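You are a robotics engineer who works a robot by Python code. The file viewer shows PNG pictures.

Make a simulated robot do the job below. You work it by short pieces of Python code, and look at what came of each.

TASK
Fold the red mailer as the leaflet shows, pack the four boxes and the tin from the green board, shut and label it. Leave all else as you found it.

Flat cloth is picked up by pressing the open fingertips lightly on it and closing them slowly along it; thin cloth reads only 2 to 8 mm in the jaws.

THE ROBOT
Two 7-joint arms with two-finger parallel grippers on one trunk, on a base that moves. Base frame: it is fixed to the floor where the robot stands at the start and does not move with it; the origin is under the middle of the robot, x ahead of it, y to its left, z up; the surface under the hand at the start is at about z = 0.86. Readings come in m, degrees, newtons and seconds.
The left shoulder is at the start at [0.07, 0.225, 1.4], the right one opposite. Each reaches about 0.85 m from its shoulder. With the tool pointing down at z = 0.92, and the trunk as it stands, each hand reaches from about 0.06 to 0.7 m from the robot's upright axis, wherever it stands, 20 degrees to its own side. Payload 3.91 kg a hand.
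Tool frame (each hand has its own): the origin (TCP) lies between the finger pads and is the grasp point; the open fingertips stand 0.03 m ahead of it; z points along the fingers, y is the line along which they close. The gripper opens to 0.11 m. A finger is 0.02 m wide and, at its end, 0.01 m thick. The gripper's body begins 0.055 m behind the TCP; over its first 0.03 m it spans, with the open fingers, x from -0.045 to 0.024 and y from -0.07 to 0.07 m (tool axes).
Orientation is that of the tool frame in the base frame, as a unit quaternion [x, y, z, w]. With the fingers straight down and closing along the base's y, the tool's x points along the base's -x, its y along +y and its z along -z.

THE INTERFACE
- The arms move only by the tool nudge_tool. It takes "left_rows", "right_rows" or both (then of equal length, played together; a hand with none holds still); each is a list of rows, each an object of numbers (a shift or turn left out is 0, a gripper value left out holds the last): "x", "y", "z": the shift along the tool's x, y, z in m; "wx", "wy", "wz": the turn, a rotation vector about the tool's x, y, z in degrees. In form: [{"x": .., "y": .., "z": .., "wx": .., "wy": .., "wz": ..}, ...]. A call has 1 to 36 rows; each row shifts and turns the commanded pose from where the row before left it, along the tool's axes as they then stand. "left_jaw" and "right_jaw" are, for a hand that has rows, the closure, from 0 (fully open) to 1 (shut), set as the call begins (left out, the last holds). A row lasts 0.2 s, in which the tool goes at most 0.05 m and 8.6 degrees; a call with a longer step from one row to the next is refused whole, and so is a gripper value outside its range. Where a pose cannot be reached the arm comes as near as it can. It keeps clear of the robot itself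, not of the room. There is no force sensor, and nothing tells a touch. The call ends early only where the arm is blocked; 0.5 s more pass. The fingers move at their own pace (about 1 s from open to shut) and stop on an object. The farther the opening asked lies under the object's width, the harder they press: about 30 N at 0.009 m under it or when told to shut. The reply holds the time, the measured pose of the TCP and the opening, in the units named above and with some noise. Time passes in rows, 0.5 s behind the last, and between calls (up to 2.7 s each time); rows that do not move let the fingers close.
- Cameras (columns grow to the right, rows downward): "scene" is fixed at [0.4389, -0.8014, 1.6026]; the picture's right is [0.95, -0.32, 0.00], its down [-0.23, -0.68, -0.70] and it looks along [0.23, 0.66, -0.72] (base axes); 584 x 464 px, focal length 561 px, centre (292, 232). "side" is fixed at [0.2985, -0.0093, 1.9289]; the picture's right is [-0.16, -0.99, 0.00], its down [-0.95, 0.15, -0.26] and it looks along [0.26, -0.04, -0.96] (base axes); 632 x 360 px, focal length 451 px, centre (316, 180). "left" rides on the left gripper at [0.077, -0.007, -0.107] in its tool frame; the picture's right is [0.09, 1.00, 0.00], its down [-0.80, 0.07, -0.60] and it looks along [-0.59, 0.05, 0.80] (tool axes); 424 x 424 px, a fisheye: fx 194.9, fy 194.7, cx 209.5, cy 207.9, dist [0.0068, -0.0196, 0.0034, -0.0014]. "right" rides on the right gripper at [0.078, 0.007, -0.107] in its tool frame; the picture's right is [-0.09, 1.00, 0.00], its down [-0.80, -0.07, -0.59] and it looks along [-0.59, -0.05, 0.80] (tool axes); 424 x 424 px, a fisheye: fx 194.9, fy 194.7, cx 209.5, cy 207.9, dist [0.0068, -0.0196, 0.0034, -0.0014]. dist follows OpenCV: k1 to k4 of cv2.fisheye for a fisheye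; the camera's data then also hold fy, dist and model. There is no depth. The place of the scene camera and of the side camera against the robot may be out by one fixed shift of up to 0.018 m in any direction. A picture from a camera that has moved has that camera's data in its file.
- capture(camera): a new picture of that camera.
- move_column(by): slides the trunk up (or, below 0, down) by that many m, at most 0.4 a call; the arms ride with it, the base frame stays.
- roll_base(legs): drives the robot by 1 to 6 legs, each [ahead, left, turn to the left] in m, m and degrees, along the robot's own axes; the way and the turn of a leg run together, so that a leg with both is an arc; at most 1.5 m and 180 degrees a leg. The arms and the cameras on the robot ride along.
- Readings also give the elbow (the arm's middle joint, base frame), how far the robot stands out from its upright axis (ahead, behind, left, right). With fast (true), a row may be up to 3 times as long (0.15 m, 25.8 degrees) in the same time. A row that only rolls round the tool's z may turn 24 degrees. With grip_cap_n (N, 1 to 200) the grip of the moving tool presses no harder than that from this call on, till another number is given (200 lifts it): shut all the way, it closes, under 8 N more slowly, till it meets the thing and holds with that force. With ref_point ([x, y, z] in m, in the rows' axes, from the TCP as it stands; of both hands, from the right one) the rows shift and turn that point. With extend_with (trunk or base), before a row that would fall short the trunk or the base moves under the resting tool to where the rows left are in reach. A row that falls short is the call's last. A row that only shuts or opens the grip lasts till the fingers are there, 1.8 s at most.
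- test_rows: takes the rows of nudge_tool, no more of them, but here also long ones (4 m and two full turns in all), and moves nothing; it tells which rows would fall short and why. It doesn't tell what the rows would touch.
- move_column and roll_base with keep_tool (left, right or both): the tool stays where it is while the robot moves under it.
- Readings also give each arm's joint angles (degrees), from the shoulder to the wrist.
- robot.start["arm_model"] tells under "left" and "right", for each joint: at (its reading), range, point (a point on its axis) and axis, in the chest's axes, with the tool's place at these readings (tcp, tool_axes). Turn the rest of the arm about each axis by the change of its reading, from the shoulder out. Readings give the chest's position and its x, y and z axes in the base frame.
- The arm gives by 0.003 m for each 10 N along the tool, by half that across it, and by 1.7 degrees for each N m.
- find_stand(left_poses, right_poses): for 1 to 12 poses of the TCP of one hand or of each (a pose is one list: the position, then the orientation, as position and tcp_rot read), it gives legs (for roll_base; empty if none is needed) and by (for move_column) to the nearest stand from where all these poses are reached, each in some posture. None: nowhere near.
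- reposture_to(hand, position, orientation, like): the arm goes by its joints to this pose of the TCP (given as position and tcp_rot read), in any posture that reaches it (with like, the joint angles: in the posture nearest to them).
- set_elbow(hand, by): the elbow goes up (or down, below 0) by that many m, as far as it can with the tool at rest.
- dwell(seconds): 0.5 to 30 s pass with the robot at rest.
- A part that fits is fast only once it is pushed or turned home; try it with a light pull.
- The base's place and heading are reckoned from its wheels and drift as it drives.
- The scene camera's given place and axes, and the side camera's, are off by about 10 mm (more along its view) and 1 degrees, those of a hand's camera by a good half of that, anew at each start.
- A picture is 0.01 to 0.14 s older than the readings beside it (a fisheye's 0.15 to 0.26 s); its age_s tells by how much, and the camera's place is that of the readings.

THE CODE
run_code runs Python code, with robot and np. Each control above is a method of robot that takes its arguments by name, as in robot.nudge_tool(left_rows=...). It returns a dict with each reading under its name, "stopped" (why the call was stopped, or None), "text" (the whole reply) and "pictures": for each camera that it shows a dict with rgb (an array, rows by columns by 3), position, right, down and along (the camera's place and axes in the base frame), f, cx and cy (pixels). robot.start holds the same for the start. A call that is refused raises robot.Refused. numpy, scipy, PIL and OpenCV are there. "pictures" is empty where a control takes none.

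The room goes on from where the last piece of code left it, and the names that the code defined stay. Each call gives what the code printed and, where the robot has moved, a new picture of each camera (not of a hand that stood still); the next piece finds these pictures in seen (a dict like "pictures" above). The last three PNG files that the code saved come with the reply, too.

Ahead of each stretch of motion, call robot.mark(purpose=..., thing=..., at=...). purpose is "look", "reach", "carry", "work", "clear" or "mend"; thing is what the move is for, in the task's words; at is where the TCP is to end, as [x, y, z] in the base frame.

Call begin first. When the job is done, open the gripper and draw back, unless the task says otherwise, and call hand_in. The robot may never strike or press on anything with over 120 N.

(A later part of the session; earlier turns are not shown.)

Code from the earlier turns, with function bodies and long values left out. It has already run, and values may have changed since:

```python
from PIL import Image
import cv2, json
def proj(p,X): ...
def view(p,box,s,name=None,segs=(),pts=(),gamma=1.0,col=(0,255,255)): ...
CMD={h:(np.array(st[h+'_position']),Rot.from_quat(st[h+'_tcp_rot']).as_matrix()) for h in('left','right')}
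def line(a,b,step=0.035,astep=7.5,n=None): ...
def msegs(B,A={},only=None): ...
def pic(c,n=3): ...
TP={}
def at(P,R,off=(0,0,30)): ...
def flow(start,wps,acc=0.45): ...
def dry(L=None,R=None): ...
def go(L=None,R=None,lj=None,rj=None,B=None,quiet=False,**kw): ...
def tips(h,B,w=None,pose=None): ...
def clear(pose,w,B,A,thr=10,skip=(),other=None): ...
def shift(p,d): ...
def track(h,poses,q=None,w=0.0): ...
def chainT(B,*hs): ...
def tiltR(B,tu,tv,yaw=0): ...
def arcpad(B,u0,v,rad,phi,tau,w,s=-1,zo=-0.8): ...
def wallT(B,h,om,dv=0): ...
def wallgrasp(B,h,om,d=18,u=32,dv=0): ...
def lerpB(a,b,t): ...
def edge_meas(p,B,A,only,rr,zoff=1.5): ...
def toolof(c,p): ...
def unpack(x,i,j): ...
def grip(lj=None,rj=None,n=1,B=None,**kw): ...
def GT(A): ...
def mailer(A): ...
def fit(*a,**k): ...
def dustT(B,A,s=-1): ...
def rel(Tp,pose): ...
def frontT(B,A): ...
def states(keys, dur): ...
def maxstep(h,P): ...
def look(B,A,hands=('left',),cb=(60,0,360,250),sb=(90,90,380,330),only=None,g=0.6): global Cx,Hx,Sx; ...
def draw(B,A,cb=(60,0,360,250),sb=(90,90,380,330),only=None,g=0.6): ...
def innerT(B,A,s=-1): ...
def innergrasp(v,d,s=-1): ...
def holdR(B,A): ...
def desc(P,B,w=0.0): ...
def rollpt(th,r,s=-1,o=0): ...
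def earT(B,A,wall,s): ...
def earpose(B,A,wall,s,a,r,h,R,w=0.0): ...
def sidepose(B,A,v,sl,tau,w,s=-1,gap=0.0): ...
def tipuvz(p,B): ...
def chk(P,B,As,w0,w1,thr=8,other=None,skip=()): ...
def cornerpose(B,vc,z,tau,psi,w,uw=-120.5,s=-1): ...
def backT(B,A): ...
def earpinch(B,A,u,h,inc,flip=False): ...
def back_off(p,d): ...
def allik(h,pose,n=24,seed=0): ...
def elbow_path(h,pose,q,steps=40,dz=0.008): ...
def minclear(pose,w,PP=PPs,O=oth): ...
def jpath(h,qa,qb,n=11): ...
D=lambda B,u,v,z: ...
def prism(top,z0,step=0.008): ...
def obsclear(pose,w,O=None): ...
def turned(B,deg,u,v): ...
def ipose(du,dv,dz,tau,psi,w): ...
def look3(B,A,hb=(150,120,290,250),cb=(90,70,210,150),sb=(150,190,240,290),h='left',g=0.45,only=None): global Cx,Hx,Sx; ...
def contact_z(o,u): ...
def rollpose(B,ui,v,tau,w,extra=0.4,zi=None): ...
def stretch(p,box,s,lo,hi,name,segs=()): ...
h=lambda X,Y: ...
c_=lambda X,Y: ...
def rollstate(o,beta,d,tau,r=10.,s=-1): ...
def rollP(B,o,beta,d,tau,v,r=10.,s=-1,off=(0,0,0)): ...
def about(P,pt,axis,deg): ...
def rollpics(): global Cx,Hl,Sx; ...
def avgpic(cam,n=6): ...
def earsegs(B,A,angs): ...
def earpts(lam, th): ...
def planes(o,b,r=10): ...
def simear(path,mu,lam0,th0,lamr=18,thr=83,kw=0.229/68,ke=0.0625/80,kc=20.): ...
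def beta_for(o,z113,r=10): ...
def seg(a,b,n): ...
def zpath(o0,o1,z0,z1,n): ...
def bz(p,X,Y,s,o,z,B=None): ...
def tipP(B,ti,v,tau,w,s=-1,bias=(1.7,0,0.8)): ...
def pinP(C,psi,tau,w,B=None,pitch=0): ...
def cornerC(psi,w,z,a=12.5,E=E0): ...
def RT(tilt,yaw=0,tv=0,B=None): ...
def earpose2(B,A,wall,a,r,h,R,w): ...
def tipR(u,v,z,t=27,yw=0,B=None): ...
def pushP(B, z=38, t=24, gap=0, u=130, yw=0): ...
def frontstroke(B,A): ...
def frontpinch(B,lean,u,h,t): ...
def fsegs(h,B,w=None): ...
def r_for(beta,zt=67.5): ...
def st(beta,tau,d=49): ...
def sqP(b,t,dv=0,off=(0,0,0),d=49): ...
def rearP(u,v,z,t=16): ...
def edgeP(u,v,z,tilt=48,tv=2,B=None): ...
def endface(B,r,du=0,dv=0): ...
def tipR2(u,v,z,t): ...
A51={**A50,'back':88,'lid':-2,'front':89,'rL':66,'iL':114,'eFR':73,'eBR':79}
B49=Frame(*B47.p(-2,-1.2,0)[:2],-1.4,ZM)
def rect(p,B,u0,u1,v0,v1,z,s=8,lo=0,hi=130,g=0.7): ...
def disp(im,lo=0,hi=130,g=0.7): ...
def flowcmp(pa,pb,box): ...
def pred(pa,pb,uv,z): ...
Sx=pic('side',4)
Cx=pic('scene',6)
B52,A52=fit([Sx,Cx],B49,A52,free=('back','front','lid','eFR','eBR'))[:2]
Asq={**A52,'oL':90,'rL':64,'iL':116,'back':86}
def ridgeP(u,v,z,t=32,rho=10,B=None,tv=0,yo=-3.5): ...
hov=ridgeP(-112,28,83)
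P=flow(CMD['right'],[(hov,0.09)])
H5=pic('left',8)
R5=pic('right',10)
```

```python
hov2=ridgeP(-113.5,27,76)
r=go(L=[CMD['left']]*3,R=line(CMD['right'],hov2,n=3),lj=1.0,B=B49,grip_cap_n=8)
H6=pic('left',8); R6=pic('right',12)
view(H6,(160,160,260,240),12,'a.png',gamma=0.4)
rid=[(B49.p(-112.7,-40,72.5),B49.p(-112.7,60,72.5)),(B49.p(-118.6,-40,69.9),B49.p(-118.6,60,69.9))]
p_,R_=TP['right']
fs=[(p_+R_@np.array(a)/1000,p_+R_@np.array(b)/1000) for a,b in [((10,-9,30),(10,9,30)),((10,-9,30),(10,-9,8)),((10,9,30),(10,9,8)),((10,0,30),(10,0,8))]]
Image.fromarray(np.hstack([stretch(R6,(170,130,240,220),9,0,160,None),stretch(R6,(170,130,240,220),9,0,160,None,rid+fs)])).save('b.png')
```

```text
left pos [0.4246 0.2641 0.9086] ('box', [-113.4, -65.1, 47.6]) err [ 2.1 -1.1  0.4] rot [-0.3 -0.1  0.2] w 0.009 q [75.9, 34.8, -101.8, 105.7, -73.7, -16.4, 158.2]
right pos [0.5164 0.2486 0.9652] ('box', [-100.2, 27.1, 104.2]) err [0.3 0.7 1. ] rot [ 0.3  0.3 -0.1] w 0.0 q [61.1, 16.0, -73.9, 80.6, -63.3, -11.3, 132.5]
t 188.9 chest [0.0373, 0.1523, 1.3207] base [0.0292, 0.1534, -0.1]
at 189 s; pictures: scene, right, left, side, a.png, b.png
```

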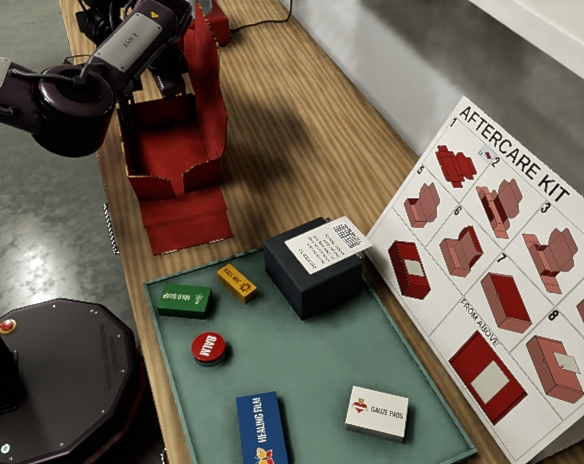

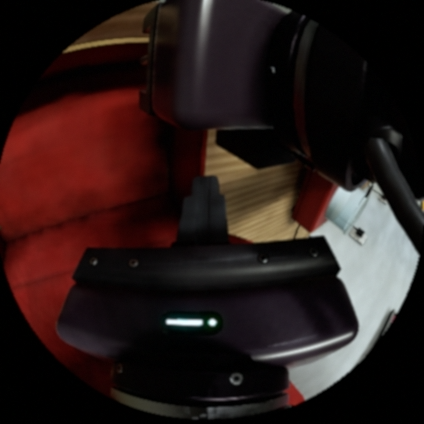

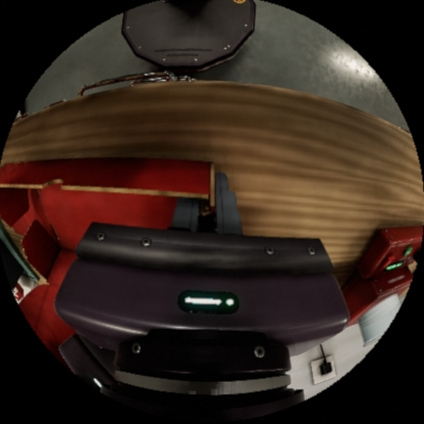

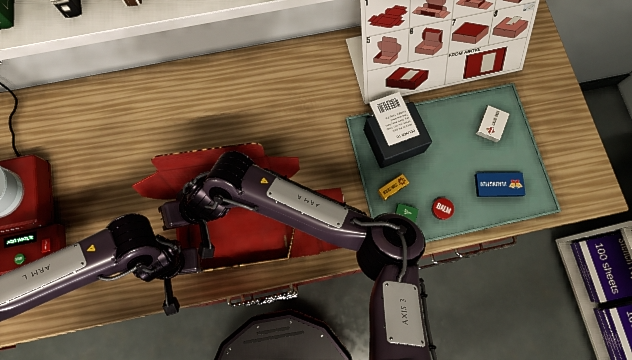

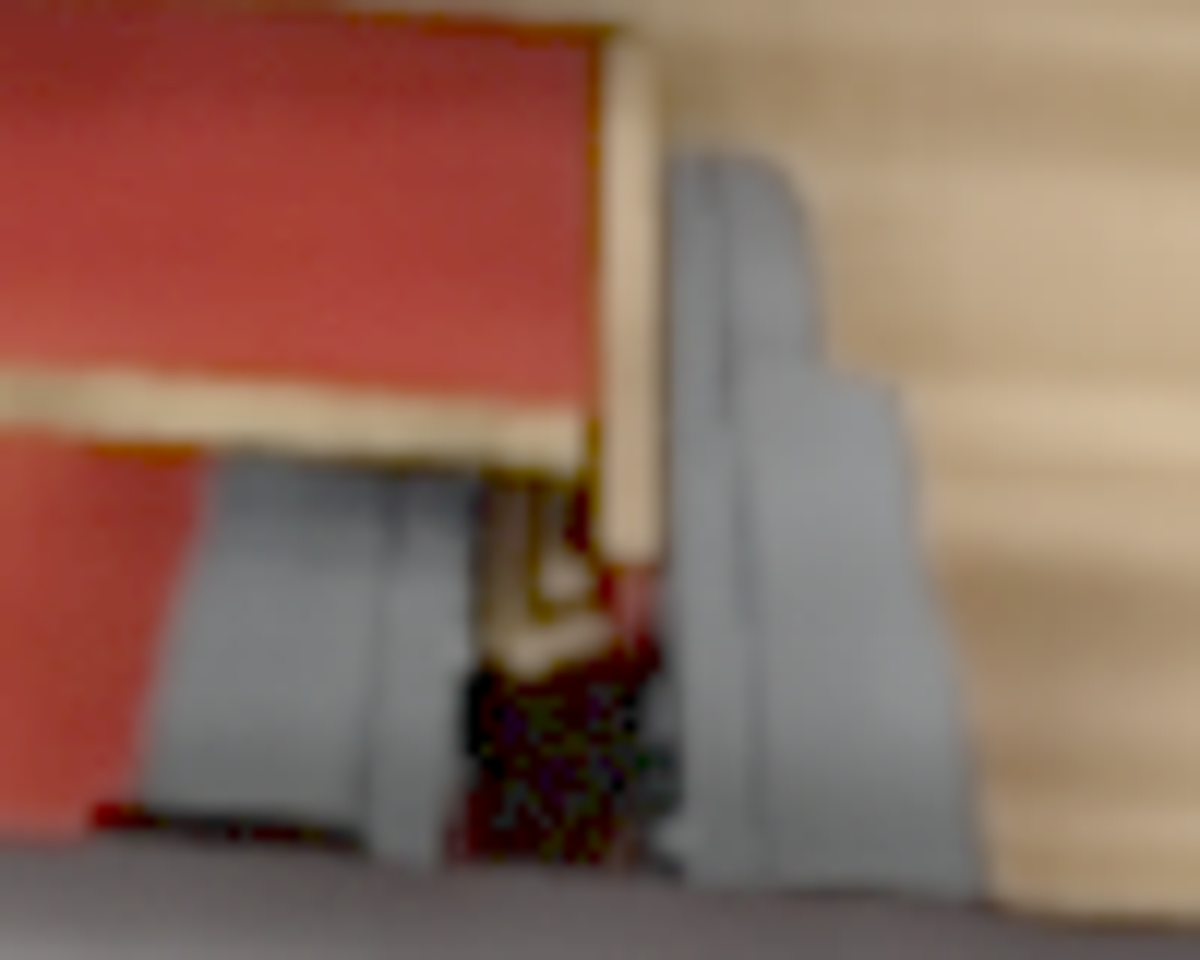

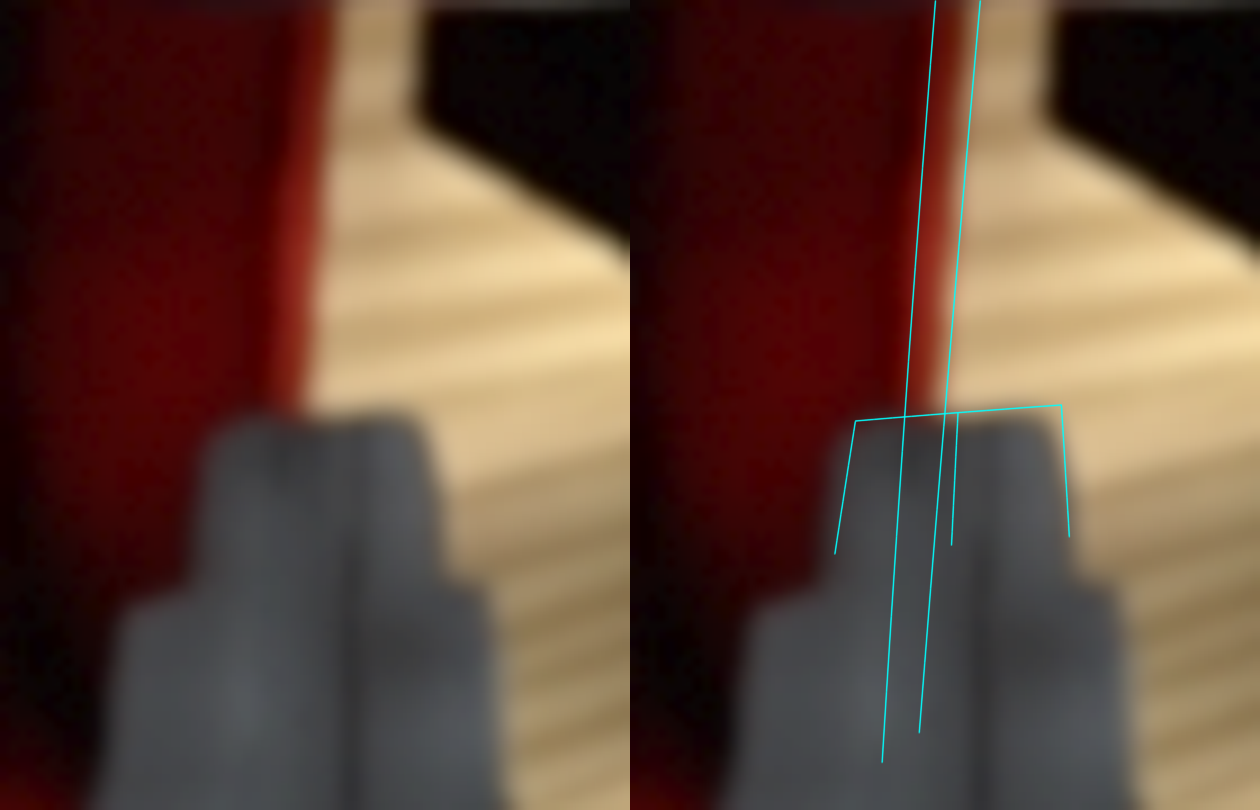

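```python
L0=CMD['left']
def pressP(F,u0=-113.5,v=27,z0=71.5): return ridgeP(u0-3.8*F/70,v,z0-18.6*F/70)
P=[ridgeP(-113.5,27,72.5)]+[pressP(F) for F in(8,20,32,43,50)]
Lp=[shift(L0,[0,0,-z]) for z in(0.5,1.5,2.5,3.5,4.5,5)]
print(dry(L=Lp,R=P))
robot.mark(purpose='work',thing='left inner wall of the red mailer (press its tabs home)',at=P[-1][0].round(4).tolist())
r=go(L=Lp,R=P,B=B49)
print(r['text'][:120])
H7=pic('left',10); R7=pic('right',12)
Image.fromarray(np.hstack([view(H6,(180,170,240,230),10,gamma=0.4),view(H7,(180,170,240,230),10,gamma=0.4)])).save('a.png')
Image.fromarray(np.hstack([stretch(R6,(140,130,240,220),6.5,0,110,None),stretch(R7,(140,130,240,220),6.5,0,110,None)])).save('b.png')
print(flowcmp(R6,R7,(225,165,280,220)), pred(R6,R7,np.array([252,192.]),0))
```

```text
every row is in reach
left pos [0.4253 0.2652 0.9077] ('box', [-114.6, -64.4, 46.7]) err [ 0.9 -0.4  4.4] rot [ 0.  -0.3  0.3] w 0.0089 q [76.5, 34.8, -102.9, 105.1, -72.5, -15.8, 157.6]
right pos [0.517  0.2508 0.9613] ('box', [-102.4, 27.7, 100.3]) err [ 0.8  1.3 14.8] rot [-0.   0.9  0.1] w 0.0 q [60.7, 15.2, -74.0, 78.5, -62.6, -10.4, 130.9]
t 190.3 chest [0.0331, 0.1507, 1.3203] base [0.0292, 0.1534, -0.1]
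clock: 190.3
left_position: [0.4261, 0.2661, 0.9068]
left_tcp_rot: [0.014, 1.0, -0.003, -0.001]
left_gripper_width: 0.00
(array([0.37, 2.48], dtype=float32), 0.947) [-0.61  1.53]
at 190 s; pictures: scene, right, side, a.png, b.png
```

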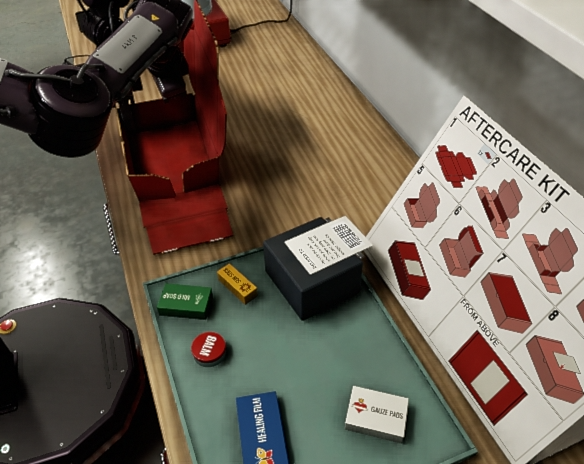

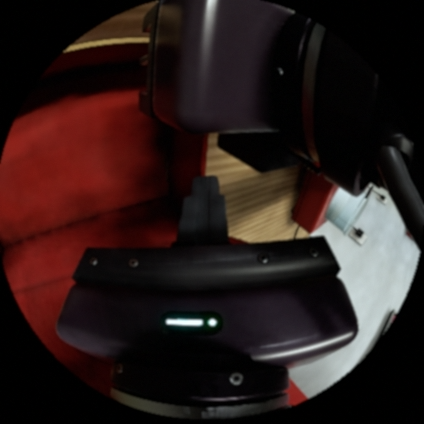

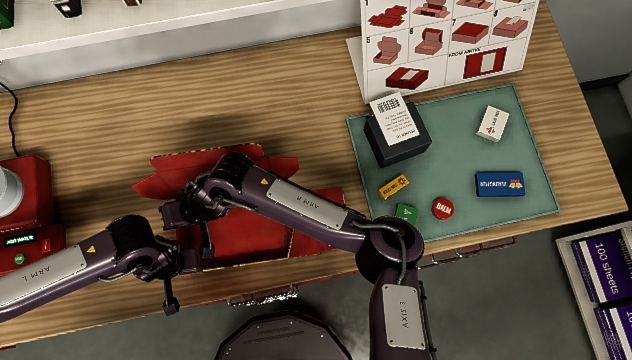

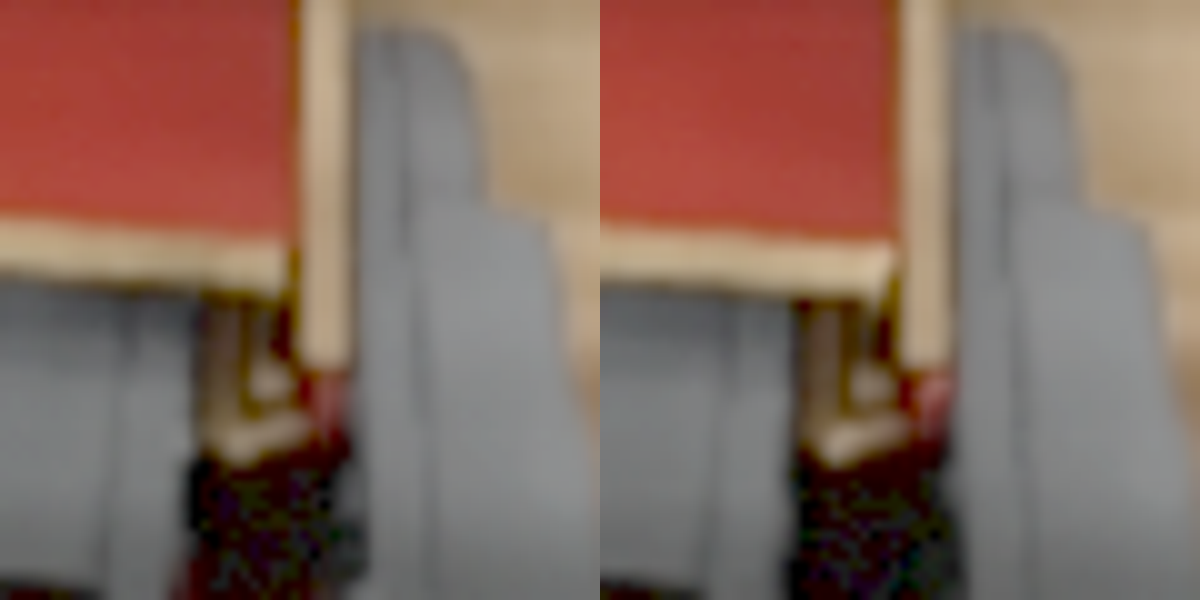

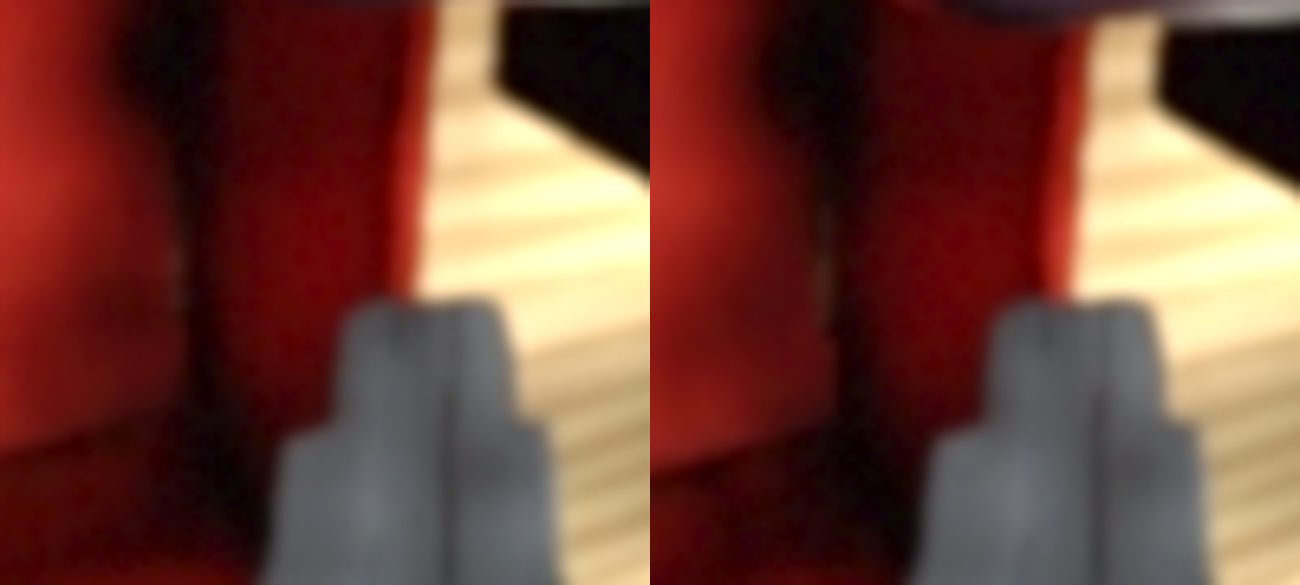

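```python
Lc=CMD['left']; piv=B49.p(-115,-64,41)
Lt=about(Lc,piv,B49.v,4.3)
print(tips('left',B49,0.012,Lt).round(1)[[2,4]], B49.inv(Lt[0]-Lt[1][:,2]*0.1))
print({k:x for k,x in clear(CMD['right'],0,B49,Asq,10,other=(Lt,0.012)).items() if 'oth' in k and x<12})
P=line(Lc,Lt,n=3)
print(dry(L=P))
```

```text
[[-111.6  -54.    11.9]
 [-123.6  -53.9   12.8]] [-107.91179099  -63.98293264  142.03376706]
{'body/oth_box7': 10.7, 'wrist/oth_wrist8': 6.5, 'cam/oth_wrist8': 4.7, 'body/oth_wrist29': 6.0, 'wrist/oth_wrist29': -4.4, 'wrist2/oth_wrist29': -4.6, 'cam/oth_wrist29': 3.5, 'brk/oth_wrist29': 5.5}
every row is in reach
at 190 s; pictures: scene, side
```

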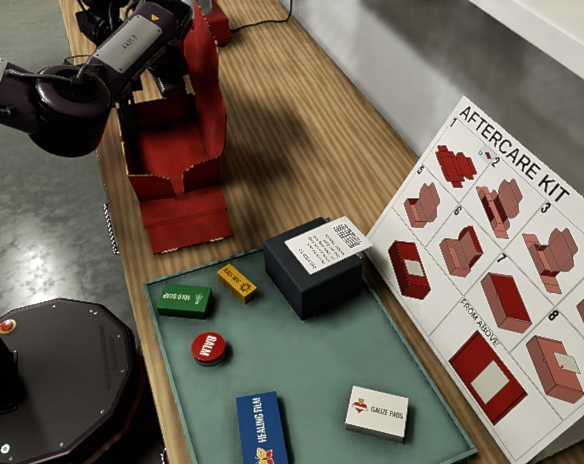

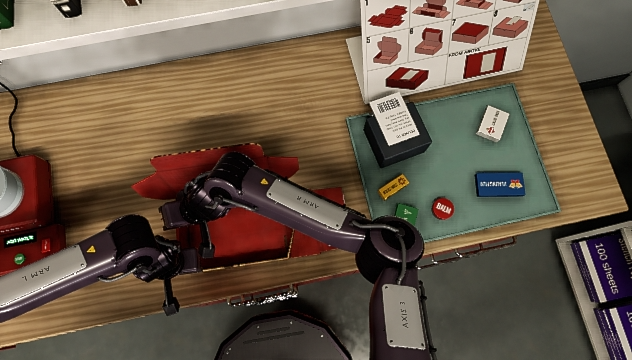

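```python
robot.mark(purpose='work',thing='left inner wall of the red mailer (press it out against the ears)',at=Lt[0].round(4).tolist())
r=go(L=P,B=B49)
H8=pic('left',10); R8=pic('right',16)
print(r['text'][:60])
Image.fromarray(np.hstack([view(H7,(180,170,240,230),10,gamma=0.4),view(H8,(180,170,240,230),10,gamma=0.4)])).save('a.png')
Image.fromarray(np.hstack([stretch(R7,(140,130,240,220),6.5,0,110,None),stretch(R8,(140,130,240,220),6.5,0,110,None)])).save('b.png')
print(flowcmp(R7,R8,(225,165,280,220)), pred(R7,R8,np.array([252,192.]),0))
```

```text
left pos [0.4246 0.2645 0.9072] ('box', [-113.8, -65.1, 46.2]) err [ 1.6 -1.1  3.9] rot [ 0.1 -1.1  0.4] w 0.0109 q [78.5, 31.3, -105.6, 104.0, -74.4, -15.9, 161.1]
right pos [0.5173 0.25   0.9607] ('box', [-101.6, 27.9, 99.7]) err [ 1.7  1.5 14.2] rot [-0.3  0.7 -0.2] w 0.0 q [60.7, 15.1, -74.0, 78.4, -62.8, -10.4, 131.1]
t 191.4 chest [0.0334, 0.1503, 1.3205] base [0.0292, 0.1534, -0.1]
clock: 191.4
left_position: [0.4257, 0.2653, 0.9078]
left_tc
(array([-3.41,  1.44], dtype=float32), 0.902) [ 1.32 -0.03]
at 191 s; pictures: scene, left, side, a.png, b.png
```

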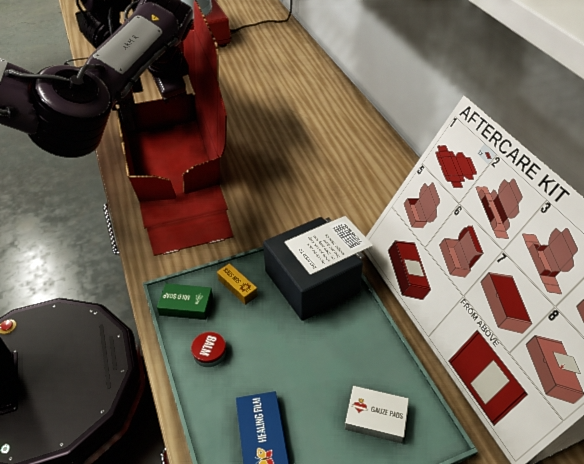

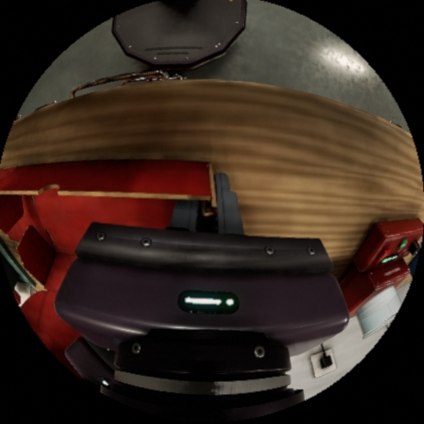

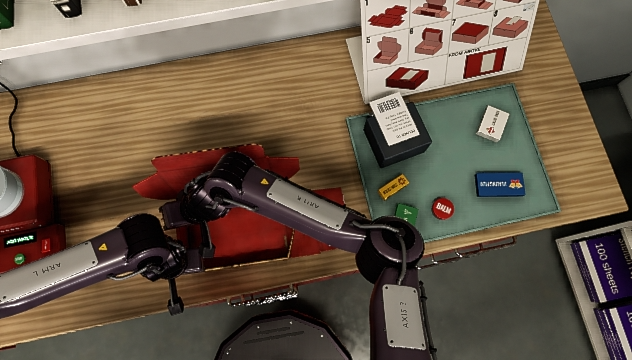

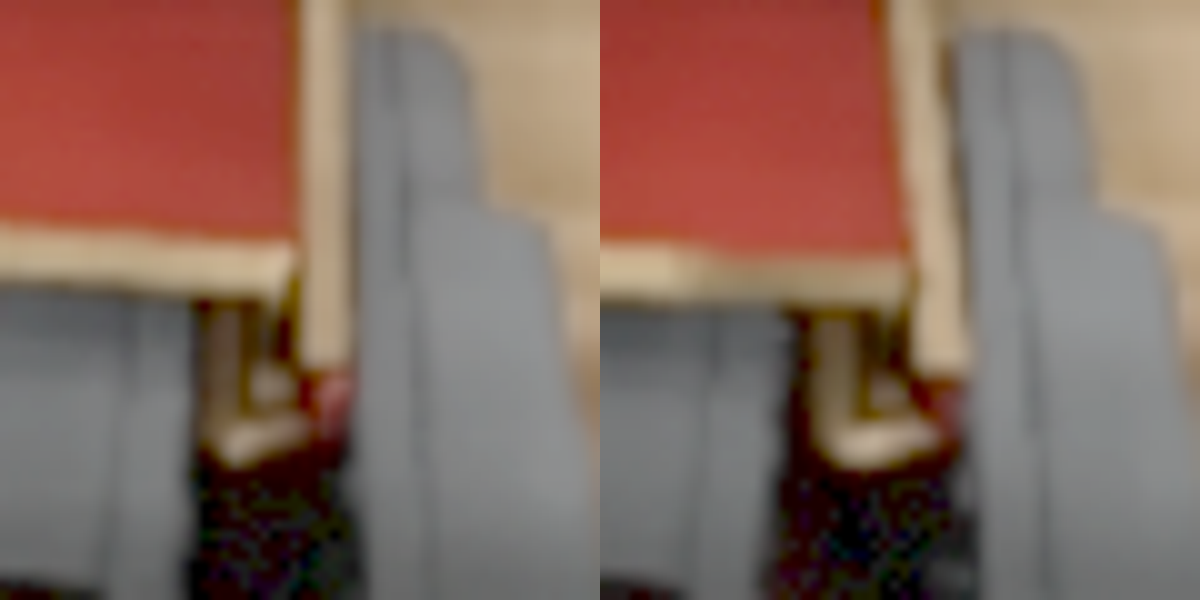

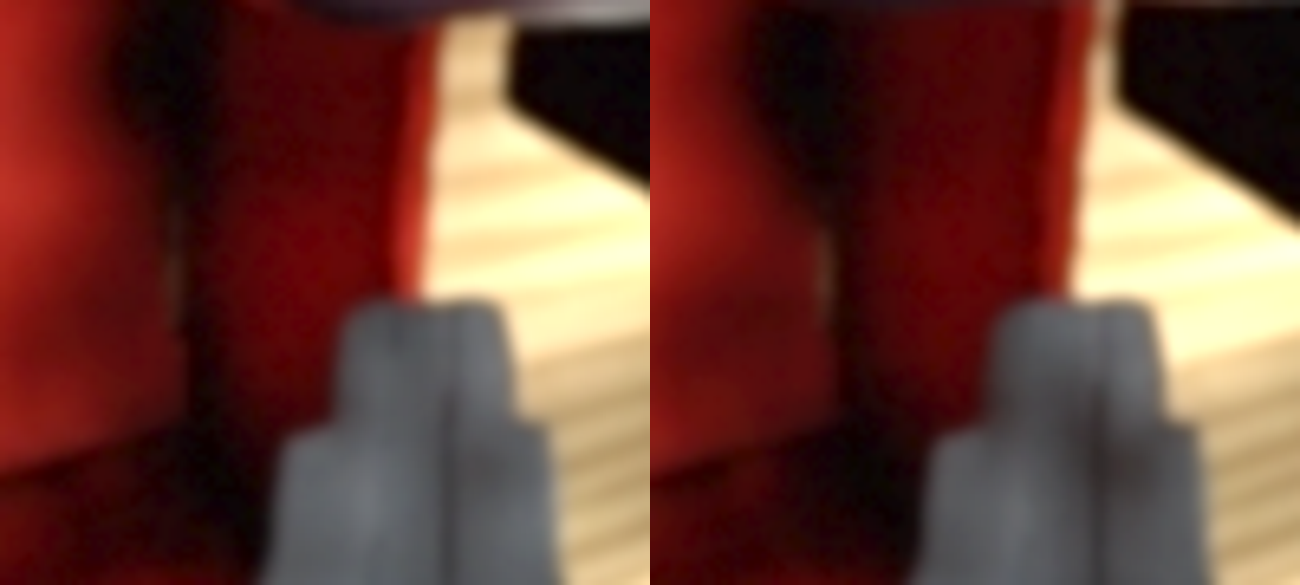

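```python
r=grip(lj=1.0,n=1,B=B49,grip_cap_n=200)
H9=pic('left',10); R9=pic('right',16)
print(r['text'][:40])
r=grip(lj=1.0,n=1,B=B49,grip_cap_n=6)
H10=pic('left',10); R10=pic('right',16)
print(r['text'][:40])
Image.fromarray(np.hstack([view(H,(185,180,230,230),9.5,gamma=0.4) for H in(H8,H9,H10)])).save('a.png')
Image.fromarray(np.hstack([stretch(R,(150,130,220,200),6.2,0,110,None) for R in(R8,R9,R10)])).save('b.png')
print(flowcmp(R8,R9,(225,175,280,220)),flowcmp(R9,R10,(225,175,280,220)))
```

```text
left pos [0.424  0.2645 0.9077] ('box', [-113.8, -65.6, 46.7]) err [ 1.6 -1.7  4.4] rot [ 0.1 -2.   0.3] w 0.0098 q [78.4, 32.1, -105.4, 104.3, -73.4, -15.7, 160.3]
right pos [0.5173 0.2501 0.9607] ('box', [-101.7, 27.9, 99.7]) err [ 1.5  1.5 14.2] rot [-0.2  0.6 -0.1] w 0.0 q [60.7, 15.1, -74.0, 78.4, -62.9, -10.5, 131.1]
t 192.0 chest [0.0331, 0.1509, 1.3204] base [0.0292, 0.1534, -0.1]
clock: 192.0
left_position: [0.4257, 0.2
left pos [0.4249 0.2644 0.9065] ('box', [-113.7, -64.8, 45.5]) err [ 1.7 -0.8  3.2] rot [ 0.1 -0.6  0.3] w 0.0117 q [78.6, 31.0, -105.6, 103.9, -74.7, -16.0, 161.3]
right pos [0.5173 0.25   0.9605] ('box', [-101.6, 27.9, 99.5]) err [ 1.6  1.5 14.1] rot [-0.2  0.7 -0.1] w 0.0 q [60.7, 15.0, -74.1, 78.4, -62.8, -10.5, 131.1]
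t 192.5 chest [0.0331, 0.1493, 1.3207] base [0.0292, 0.1534, -0.1]
clock: 192.5
left_position: [0.4257, 0.2
(array([0.16, 0.19], dtype=float32), 0.999) (array([0.06, 0.22], dtype=float32), 0.999)
at 193 s; pictures: scene, side, a.png, b.png
```

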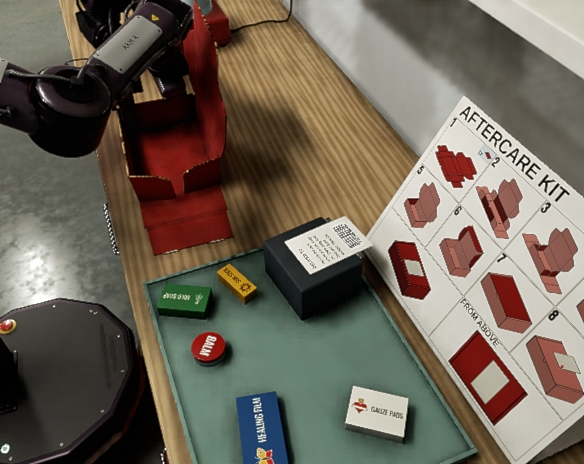

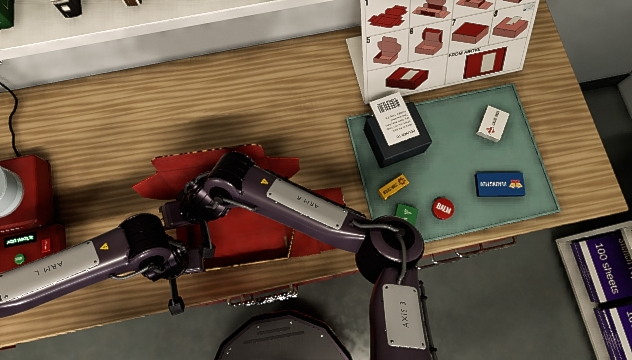

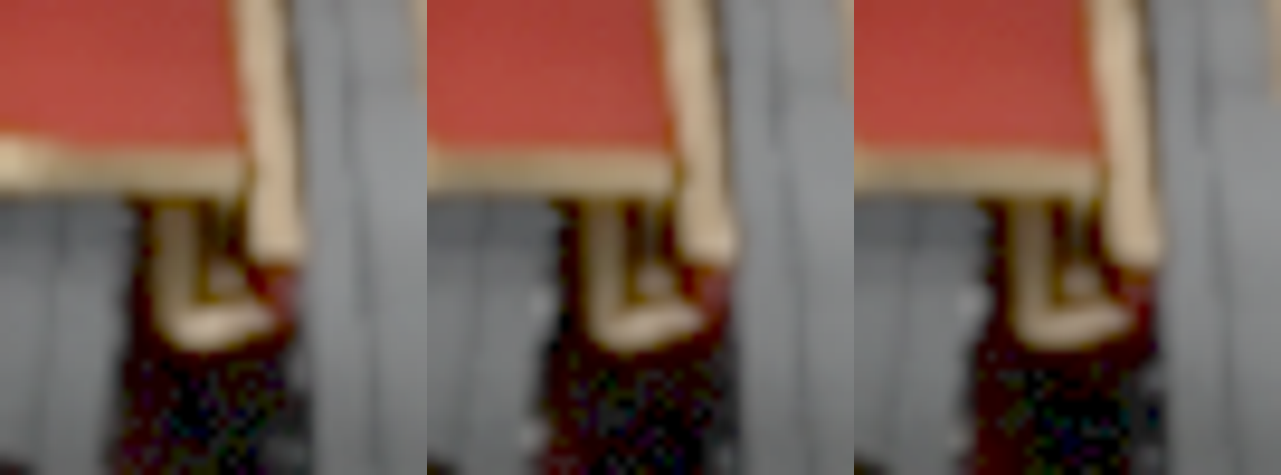

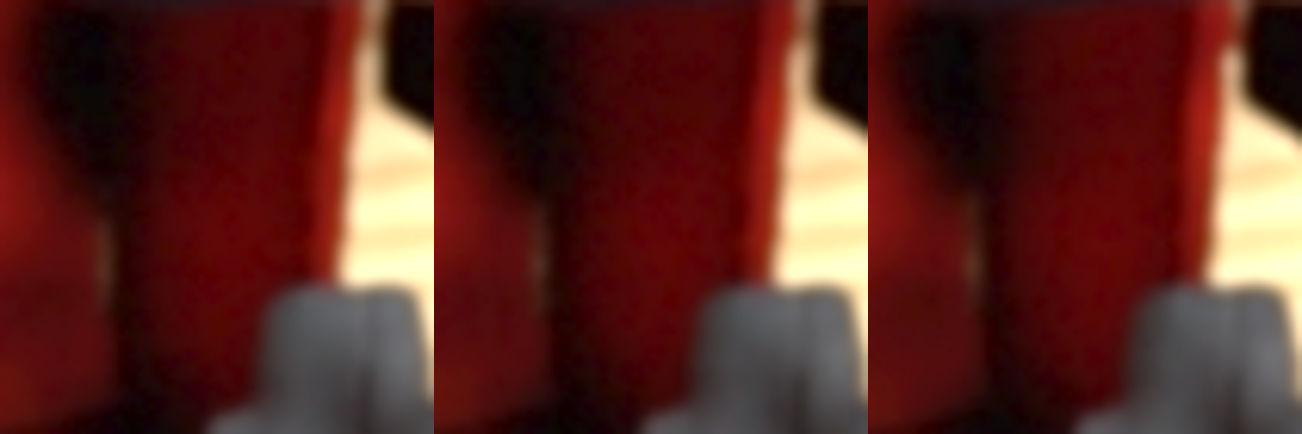

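```python
def strip_fit(H,B,name,rs=(62,75,88),s=16):
    # locate the outer wall's top end-face centre in the picture, align the overlay to it
    g=H['rgb'][...,1].astype(np.float32); c=proj(H,B.p(-118,-77,68.5)); x0,y0=int(c[0]),int(c[1])
    up=cv2.resize(g[y0-14:y0+8,x0-8:x0+9],None,fx=8,fy=8,interpolation=cv2.INTER_CUBIC)
    row=up[56:72].mean(0); xs=np.arange(len(row)); k=int(np.argmax(row[30:-20]))+30
    col=up[:,k-8:k+9].mean(1); lv=(col[56:80].mean()+col[150:170].min())/2; j=70+int(np.argmax(col[70:]<lv))
    row=up[j-32:j-12].mean(0); m=(row>row[k-12:k+13].max()*0.85)&(abs(xs-k)<22); k=xs[m].mean()
    d=np.array([x0-8+(k+.5)/8-.5,y0-14+(j)/8-.5])-c
    q=dict(H); q['cx']=H['cx']+d[0]; q['cy']=H['cy']+d[1]
    b=(x0-17,y0-6,x0+9,y0+16)
    return np.hstack([stretch(q,b,s,0,200,None,endface(B,r_)) for r_ in rs]),d
H10=pic('left',24)
ims=[strip_fit(H,B49,None) for H in(H6,H7,H10)]
print([i[1] for i in ims]); Image.fromarray(np.vstack([i[0] for i in ims])).save('a.png')
```

```text
[array([-3.41365473, -0.24150403]), array([-1.43491103, -0.19793904]), array([-3.20871086, -1.31861652])]
at 193 s; pictures: a.png
```

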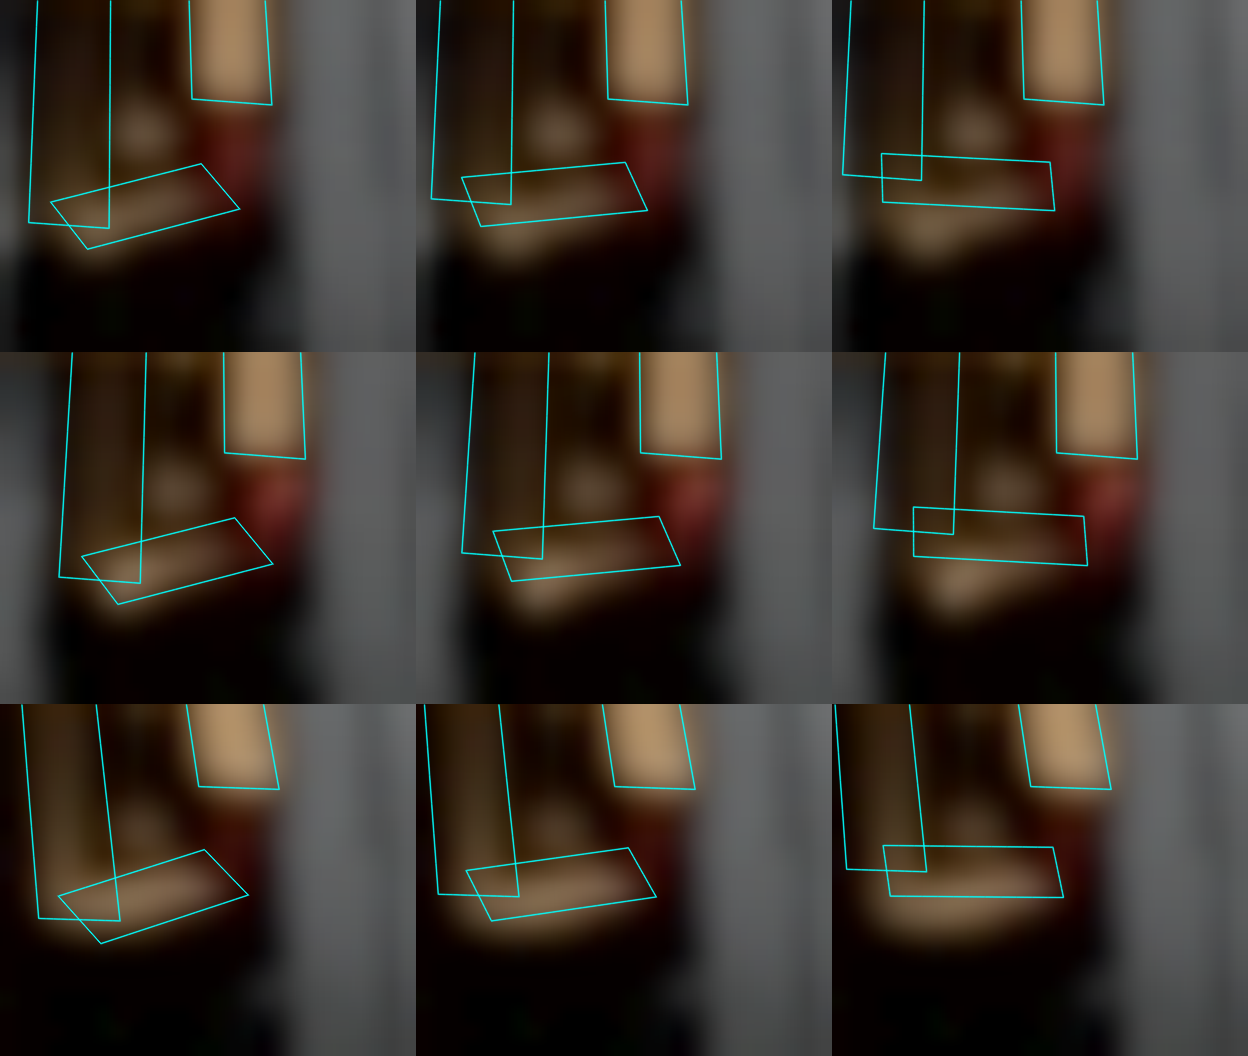

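```python
P=[pressP(F) for F in(58,66,72)]
robot.mark(purpose='work',thing='left inner wall of the red mailer (press its tabs home)',at=P[-1][0].round(4).tolist())
r=go(R=P,B=B49)
print(r['text'][:60])
H11=pic('left',24); R11=pic('right',16)
ims=[strip_fit(H,B49,None) for H in(H10,H11)]
Image.fromarray(np.vstack([i[0] for i in ims])).save('a.png')
Image.fromarray(np.hstack([stretch(R,(150,130,220,200),9,0,110,None) for R in(R10,R11)])).save('b.png')
print(flowcmp(R10,R11,(225,175,280,220)))
```

```text
left pos [0.4256 0.2655 0.9065] ('box', [-114.9, -64.1, 45.5]) err [ 0.5 -0.1  3.2] rot [ 0.1 -0.4  0.3] w 0.0125 q [78.5, 30.8, -105.7, 103.4, -74.8, -15.8, 161.2]
right pos [0.5178 0.2504 0.9591] ('box', [-102.0, 28.5, 98.1]) err [ 2.5  2.1 18.4] rot [-0.1  1.2  0.1] w 0.0 q [60.5, 15.0, -74.0, 77.9, -62.3, -10.0, 130.3]
t 193.9 chest [0.0313, 0.1499, 1.3216] base [0.0292, 0.1534, -0.1]
clock: 193.9
left_position: [0.4257, 0.2657, 0.9074]
left_tc
(array([-0.21, -0.58], dtype=float32), 0.996)
at 194 s; pictures: scene, side, a.png, b.png
```

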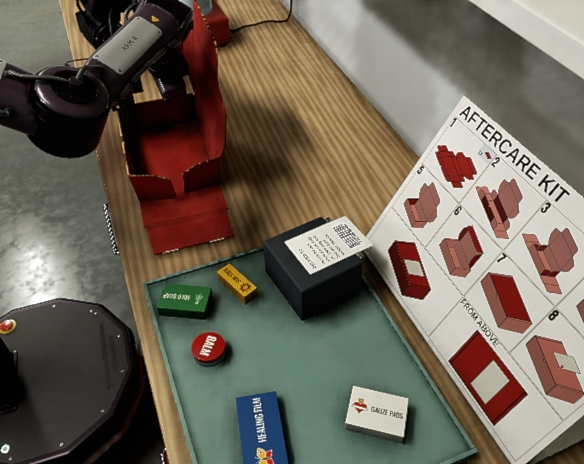

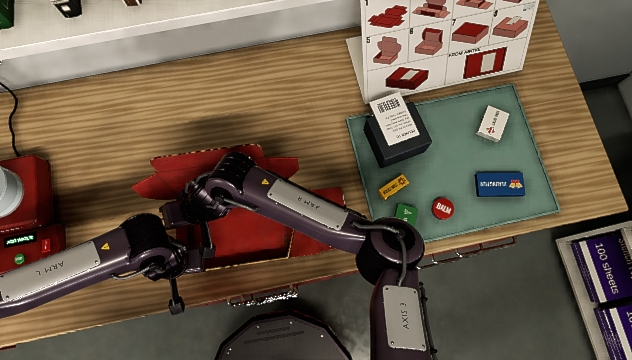

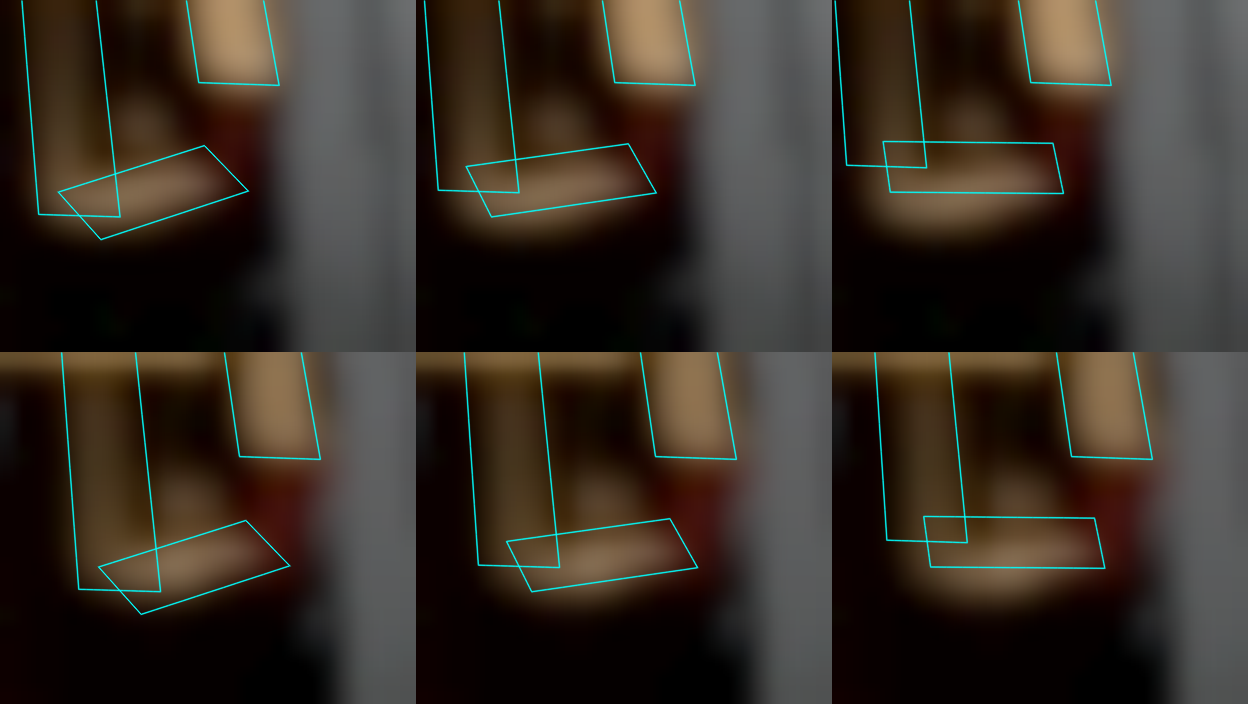

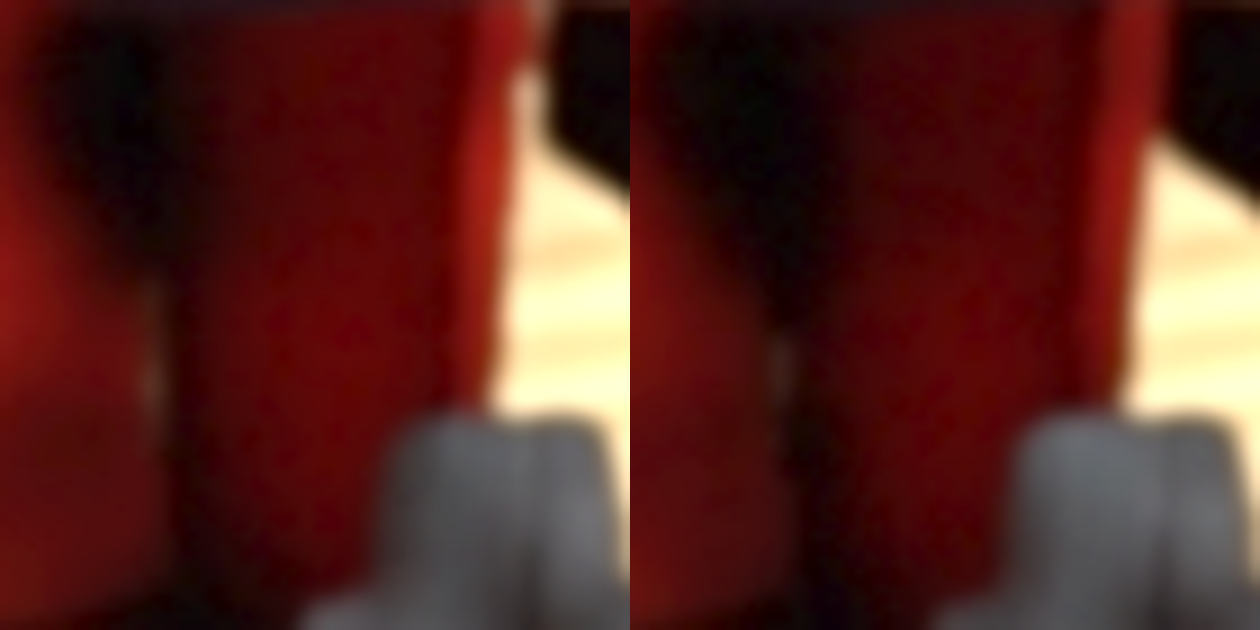

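```python
R11=pic('right',40)
ims=[]
for p in (R6,R7,R8,R9,R10,R11):
    im=rect(p,B49,-124,-98,10,85,1.5); d=disp(im,0,60,0.7).copy()
    for u in(-114.5,-109.5):
        x=int((u+124)*8); d[::8,x]=(0,255,255)
    for v in(25,57,74.5):
        y=int((85-v)*8); d[y,::8]=(0,255,255)
    ims.append(d)
    for (va,vb) in((42,53),(61,68)):
        prof=im[int((85-vb)*8):int((85-va)*8)].mean(0)[::8]
        print((va,vb),'R',np.round(prof[4:22,0]).astype(int).tolist(),' G',np.round(prof[4:22,1],1).tolist())
    print()
Image.fromarray(np.hstack(ims)).save('a.png')
Cx=pic('scene',20); view(Cx,(110,80,210,150),12,'b.png',gamma=0.45)
```

```text
(42, 53) R [16, 14, 12, 11, 9, 8, 8, 10, 13, 18, 21, 22, 24, 24, 24, 24, 24, 23]  G [0.699999988079071, 0.800000011920929, 0.8999999761581421, 0.800000011920929, 0.4000000059604645, -0.0, 0.4000000059604645, 1.399999976158142, 2.700000047683716, 4.0, 4.400000095367432, 3.4000000953674316, 2.4000000953674316, 2.0999999046325684, 1.899999976158142, 1.7000000476837158, 1.5, 1.399999976158142]
(61, 68) R [12, 9, 7, 6, 5, 5, 5, 8, 11, 15, 18, 20, 21, 21, 22, 23, 23, 23]  G [0.5, 0.10000000149011612, 0.0, 0.20000000298023224, 0.10000000149011612, 0.10000000149011612, -0.10000000149011612, 0.10000000149011612, 1.0, 1.7999999523162842, 2.0999999046325684, 1.899999976158142, 1.7999999523162842, 1.7999999523162842, 2.0, 2.0, 2.0, 1.7999999523162842]

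(42, 53) R [15, 13, 12, 10, 9, 9, 11, 14, 16, 18, 19, 20, 21, 22, 22, 22, 22, 23]  G [0.8999999761581421, 0.800000011920929, 0.800000011920929, 0.6000000238418579, 0.5, 1.0, 2.299999952316284, 4.400000095367432, 5.400000095367432, 4.699999809265137, 3.299999952316284, 2.299999952316284, 1.7000000476837158, 1.399999976158142, 1.399999976158142, 1.7999999523162842, 2.0, 1.7000000476837158]
(61, 68) R [8, 7, 6, 5, 5, 7, 11, 15, 19, 21, 22, 23, 24, 24, 25, 25, 25, 25]  G [0.20000000298023224, 0.6000000238418579, 0.5, 0.20000000298023224, -0.10000000149011612, 0.0, 1.100000023841858, 1.7999999523162842, 2.0999999046325684, 2.0999999046325684, 2.0, 1.7999999523162842, 1.899999976158142, 1.899999976158142, 1.7999999523162842, 1.7999999523162842, 1.7000000476837158, 2.0999999046325684]

(42, 53) R [15, 14, 12, 11, 9, 9, 9, 11, 16, 21, 24, 24, 24, 25, 25, 24, 23, 23]  G [0.800000011920929, 0.6000000238418579, 0.699999988079071, 0.6000000238418579, 0.20000000298023224, 0.10000000149011612, 0.5, 2.200000047683716, 5.300000190734863, 8.0, 7.900000095367432, 5.199999809265137, 3.0999999046325684, 2.0, 1.899999976158142, 2.0, 1.7999999523162842, 1.7000000476837158]
(61, 68) R [11, 10, 9, 8, 8, 8, 8, 11, 14, 17, 20, 22, 23, 24, 24, 24, 24, 23]  G [0.800000011920929, 0.800000011920929, 1.0, 1.0, 0.800000011920929, 0.5, 0.20000000298023224, 0.30000001192092896, 1.0, 1.7000000476837158, 1.7000000476837158, 1.7000000476837158, 1.899999976158142, 2.0, 2.0, 2.0999999046325684, 2.200000047683716, 1.899999976158142]

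(42, 53) R [15, 14, 12, 11, 10, 9, 9, 11, 15, 20, 22, 23, 23, 24, 24, 24, 24, 23]  G [0.699999988079071, 0.699999988079071, 0.6000000238418579, 0.30000001192092896, 0.10000000149011612, 0.20000000298023224, 0.6000000238418579, 1.899999976158142, 4.800000190734863, 7.400000095367432, 7.5, 5.199999809265137, 3.0999999046325684, 2.0, 2.0, 1.899999976158142, 1.7999999523162842, 1.5]
(61, 68) R [11, 10, 9, 8, 8, 7, 8, 10, 13, 16, 19, 21, 21, 22, 22, 23, 23, 23]  G [0.800000011920929, 0.699999988079071, 0.699999988079071, 1.0, 0.4000000059604645, 0.0, -0.0, 0.4000000059604645, 1.100000023841858, 1.7999999523162842, 2.0999999046325684, 1.899999976158142, 1.600000023841858, 1.600000023841858, 1.600000023841858, 1.7000000476837158, 1.7000000476837158, 1.7000000476837158]

(42, 53) R [17, 16, 14, 12, 11, 10, 10, 12, 17, 22, 25, 24, 25, 25, 25, 25, 24, 23]  G [1.0, 0.800000011920929, 0.800000011920929, 0.4000000059604645, 0.0, 0.20000000298023224, 0.699999988079071, 2.5, 5.699999809265137, 7.900000095367432, 7.400000095367432, 4.699999809265137, 2.9000000953674316, 1.899999976158142, 1.899999976158142, 1.899999976158142, 1.2999999523162842, 1.2999999523162842]
(61, 68) R [12, 11, 9, 8, 8, 8, 8, 10, 13, 16, 19, 20, 21, 22, 22, 22, 23, 23]  G [0.800000011920929, 0.800000011920929, 0.699999988079071, 0.6000000238418579, 0.800000011920929, 0.4000000059604645, -0.0, 0.20000000298023224, 1.0, 1.899999976158142, 2.0999999046325684, 2.0, 2.0, 2.0, 1.7999999523162842, 1.899999976158142, 2.0, 2.0]

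(42, 53) R [14, 13, 11, 10, 9, 8, 8, 9, 11, 13, 14, 15, 16, 17, 18, 19, 19, 20]  G [0.699999988079071, 0.699999988079071, 0.6000000238418579, 0.5, 0.5, 0.699999988079071, 1.0, 2.0, 3.799999952316284, 4.400000095367432, 3.5, 2.299999952316284, 1.899999976158142, 2.0, 1.7999999523162842, 1.7999999523162842, 1.600000023841858, 1.399999976158142]
(61, 68) R [10, 8, 7, 6, 6, 6, 7, 8, 11, 13, 15, 16, 17, 18, 18, 18, 18, 19]  G [0.8999999761581421, 0.6000000238418579, 0.30000001192092896, 0.4000000059604645, 0.20000000298023224, -0.0, 0.10000000149011612, 0.8999999761581421, 1.2000000476837158, 1.7000000476837158, 2.0999999046325684, 2.0, 2.0, 1.7000000476837158, 1.600000023841858, 1.7000000476837158, 2.0, 2.0]
at 194 s; pictures: a.png, b.png
```

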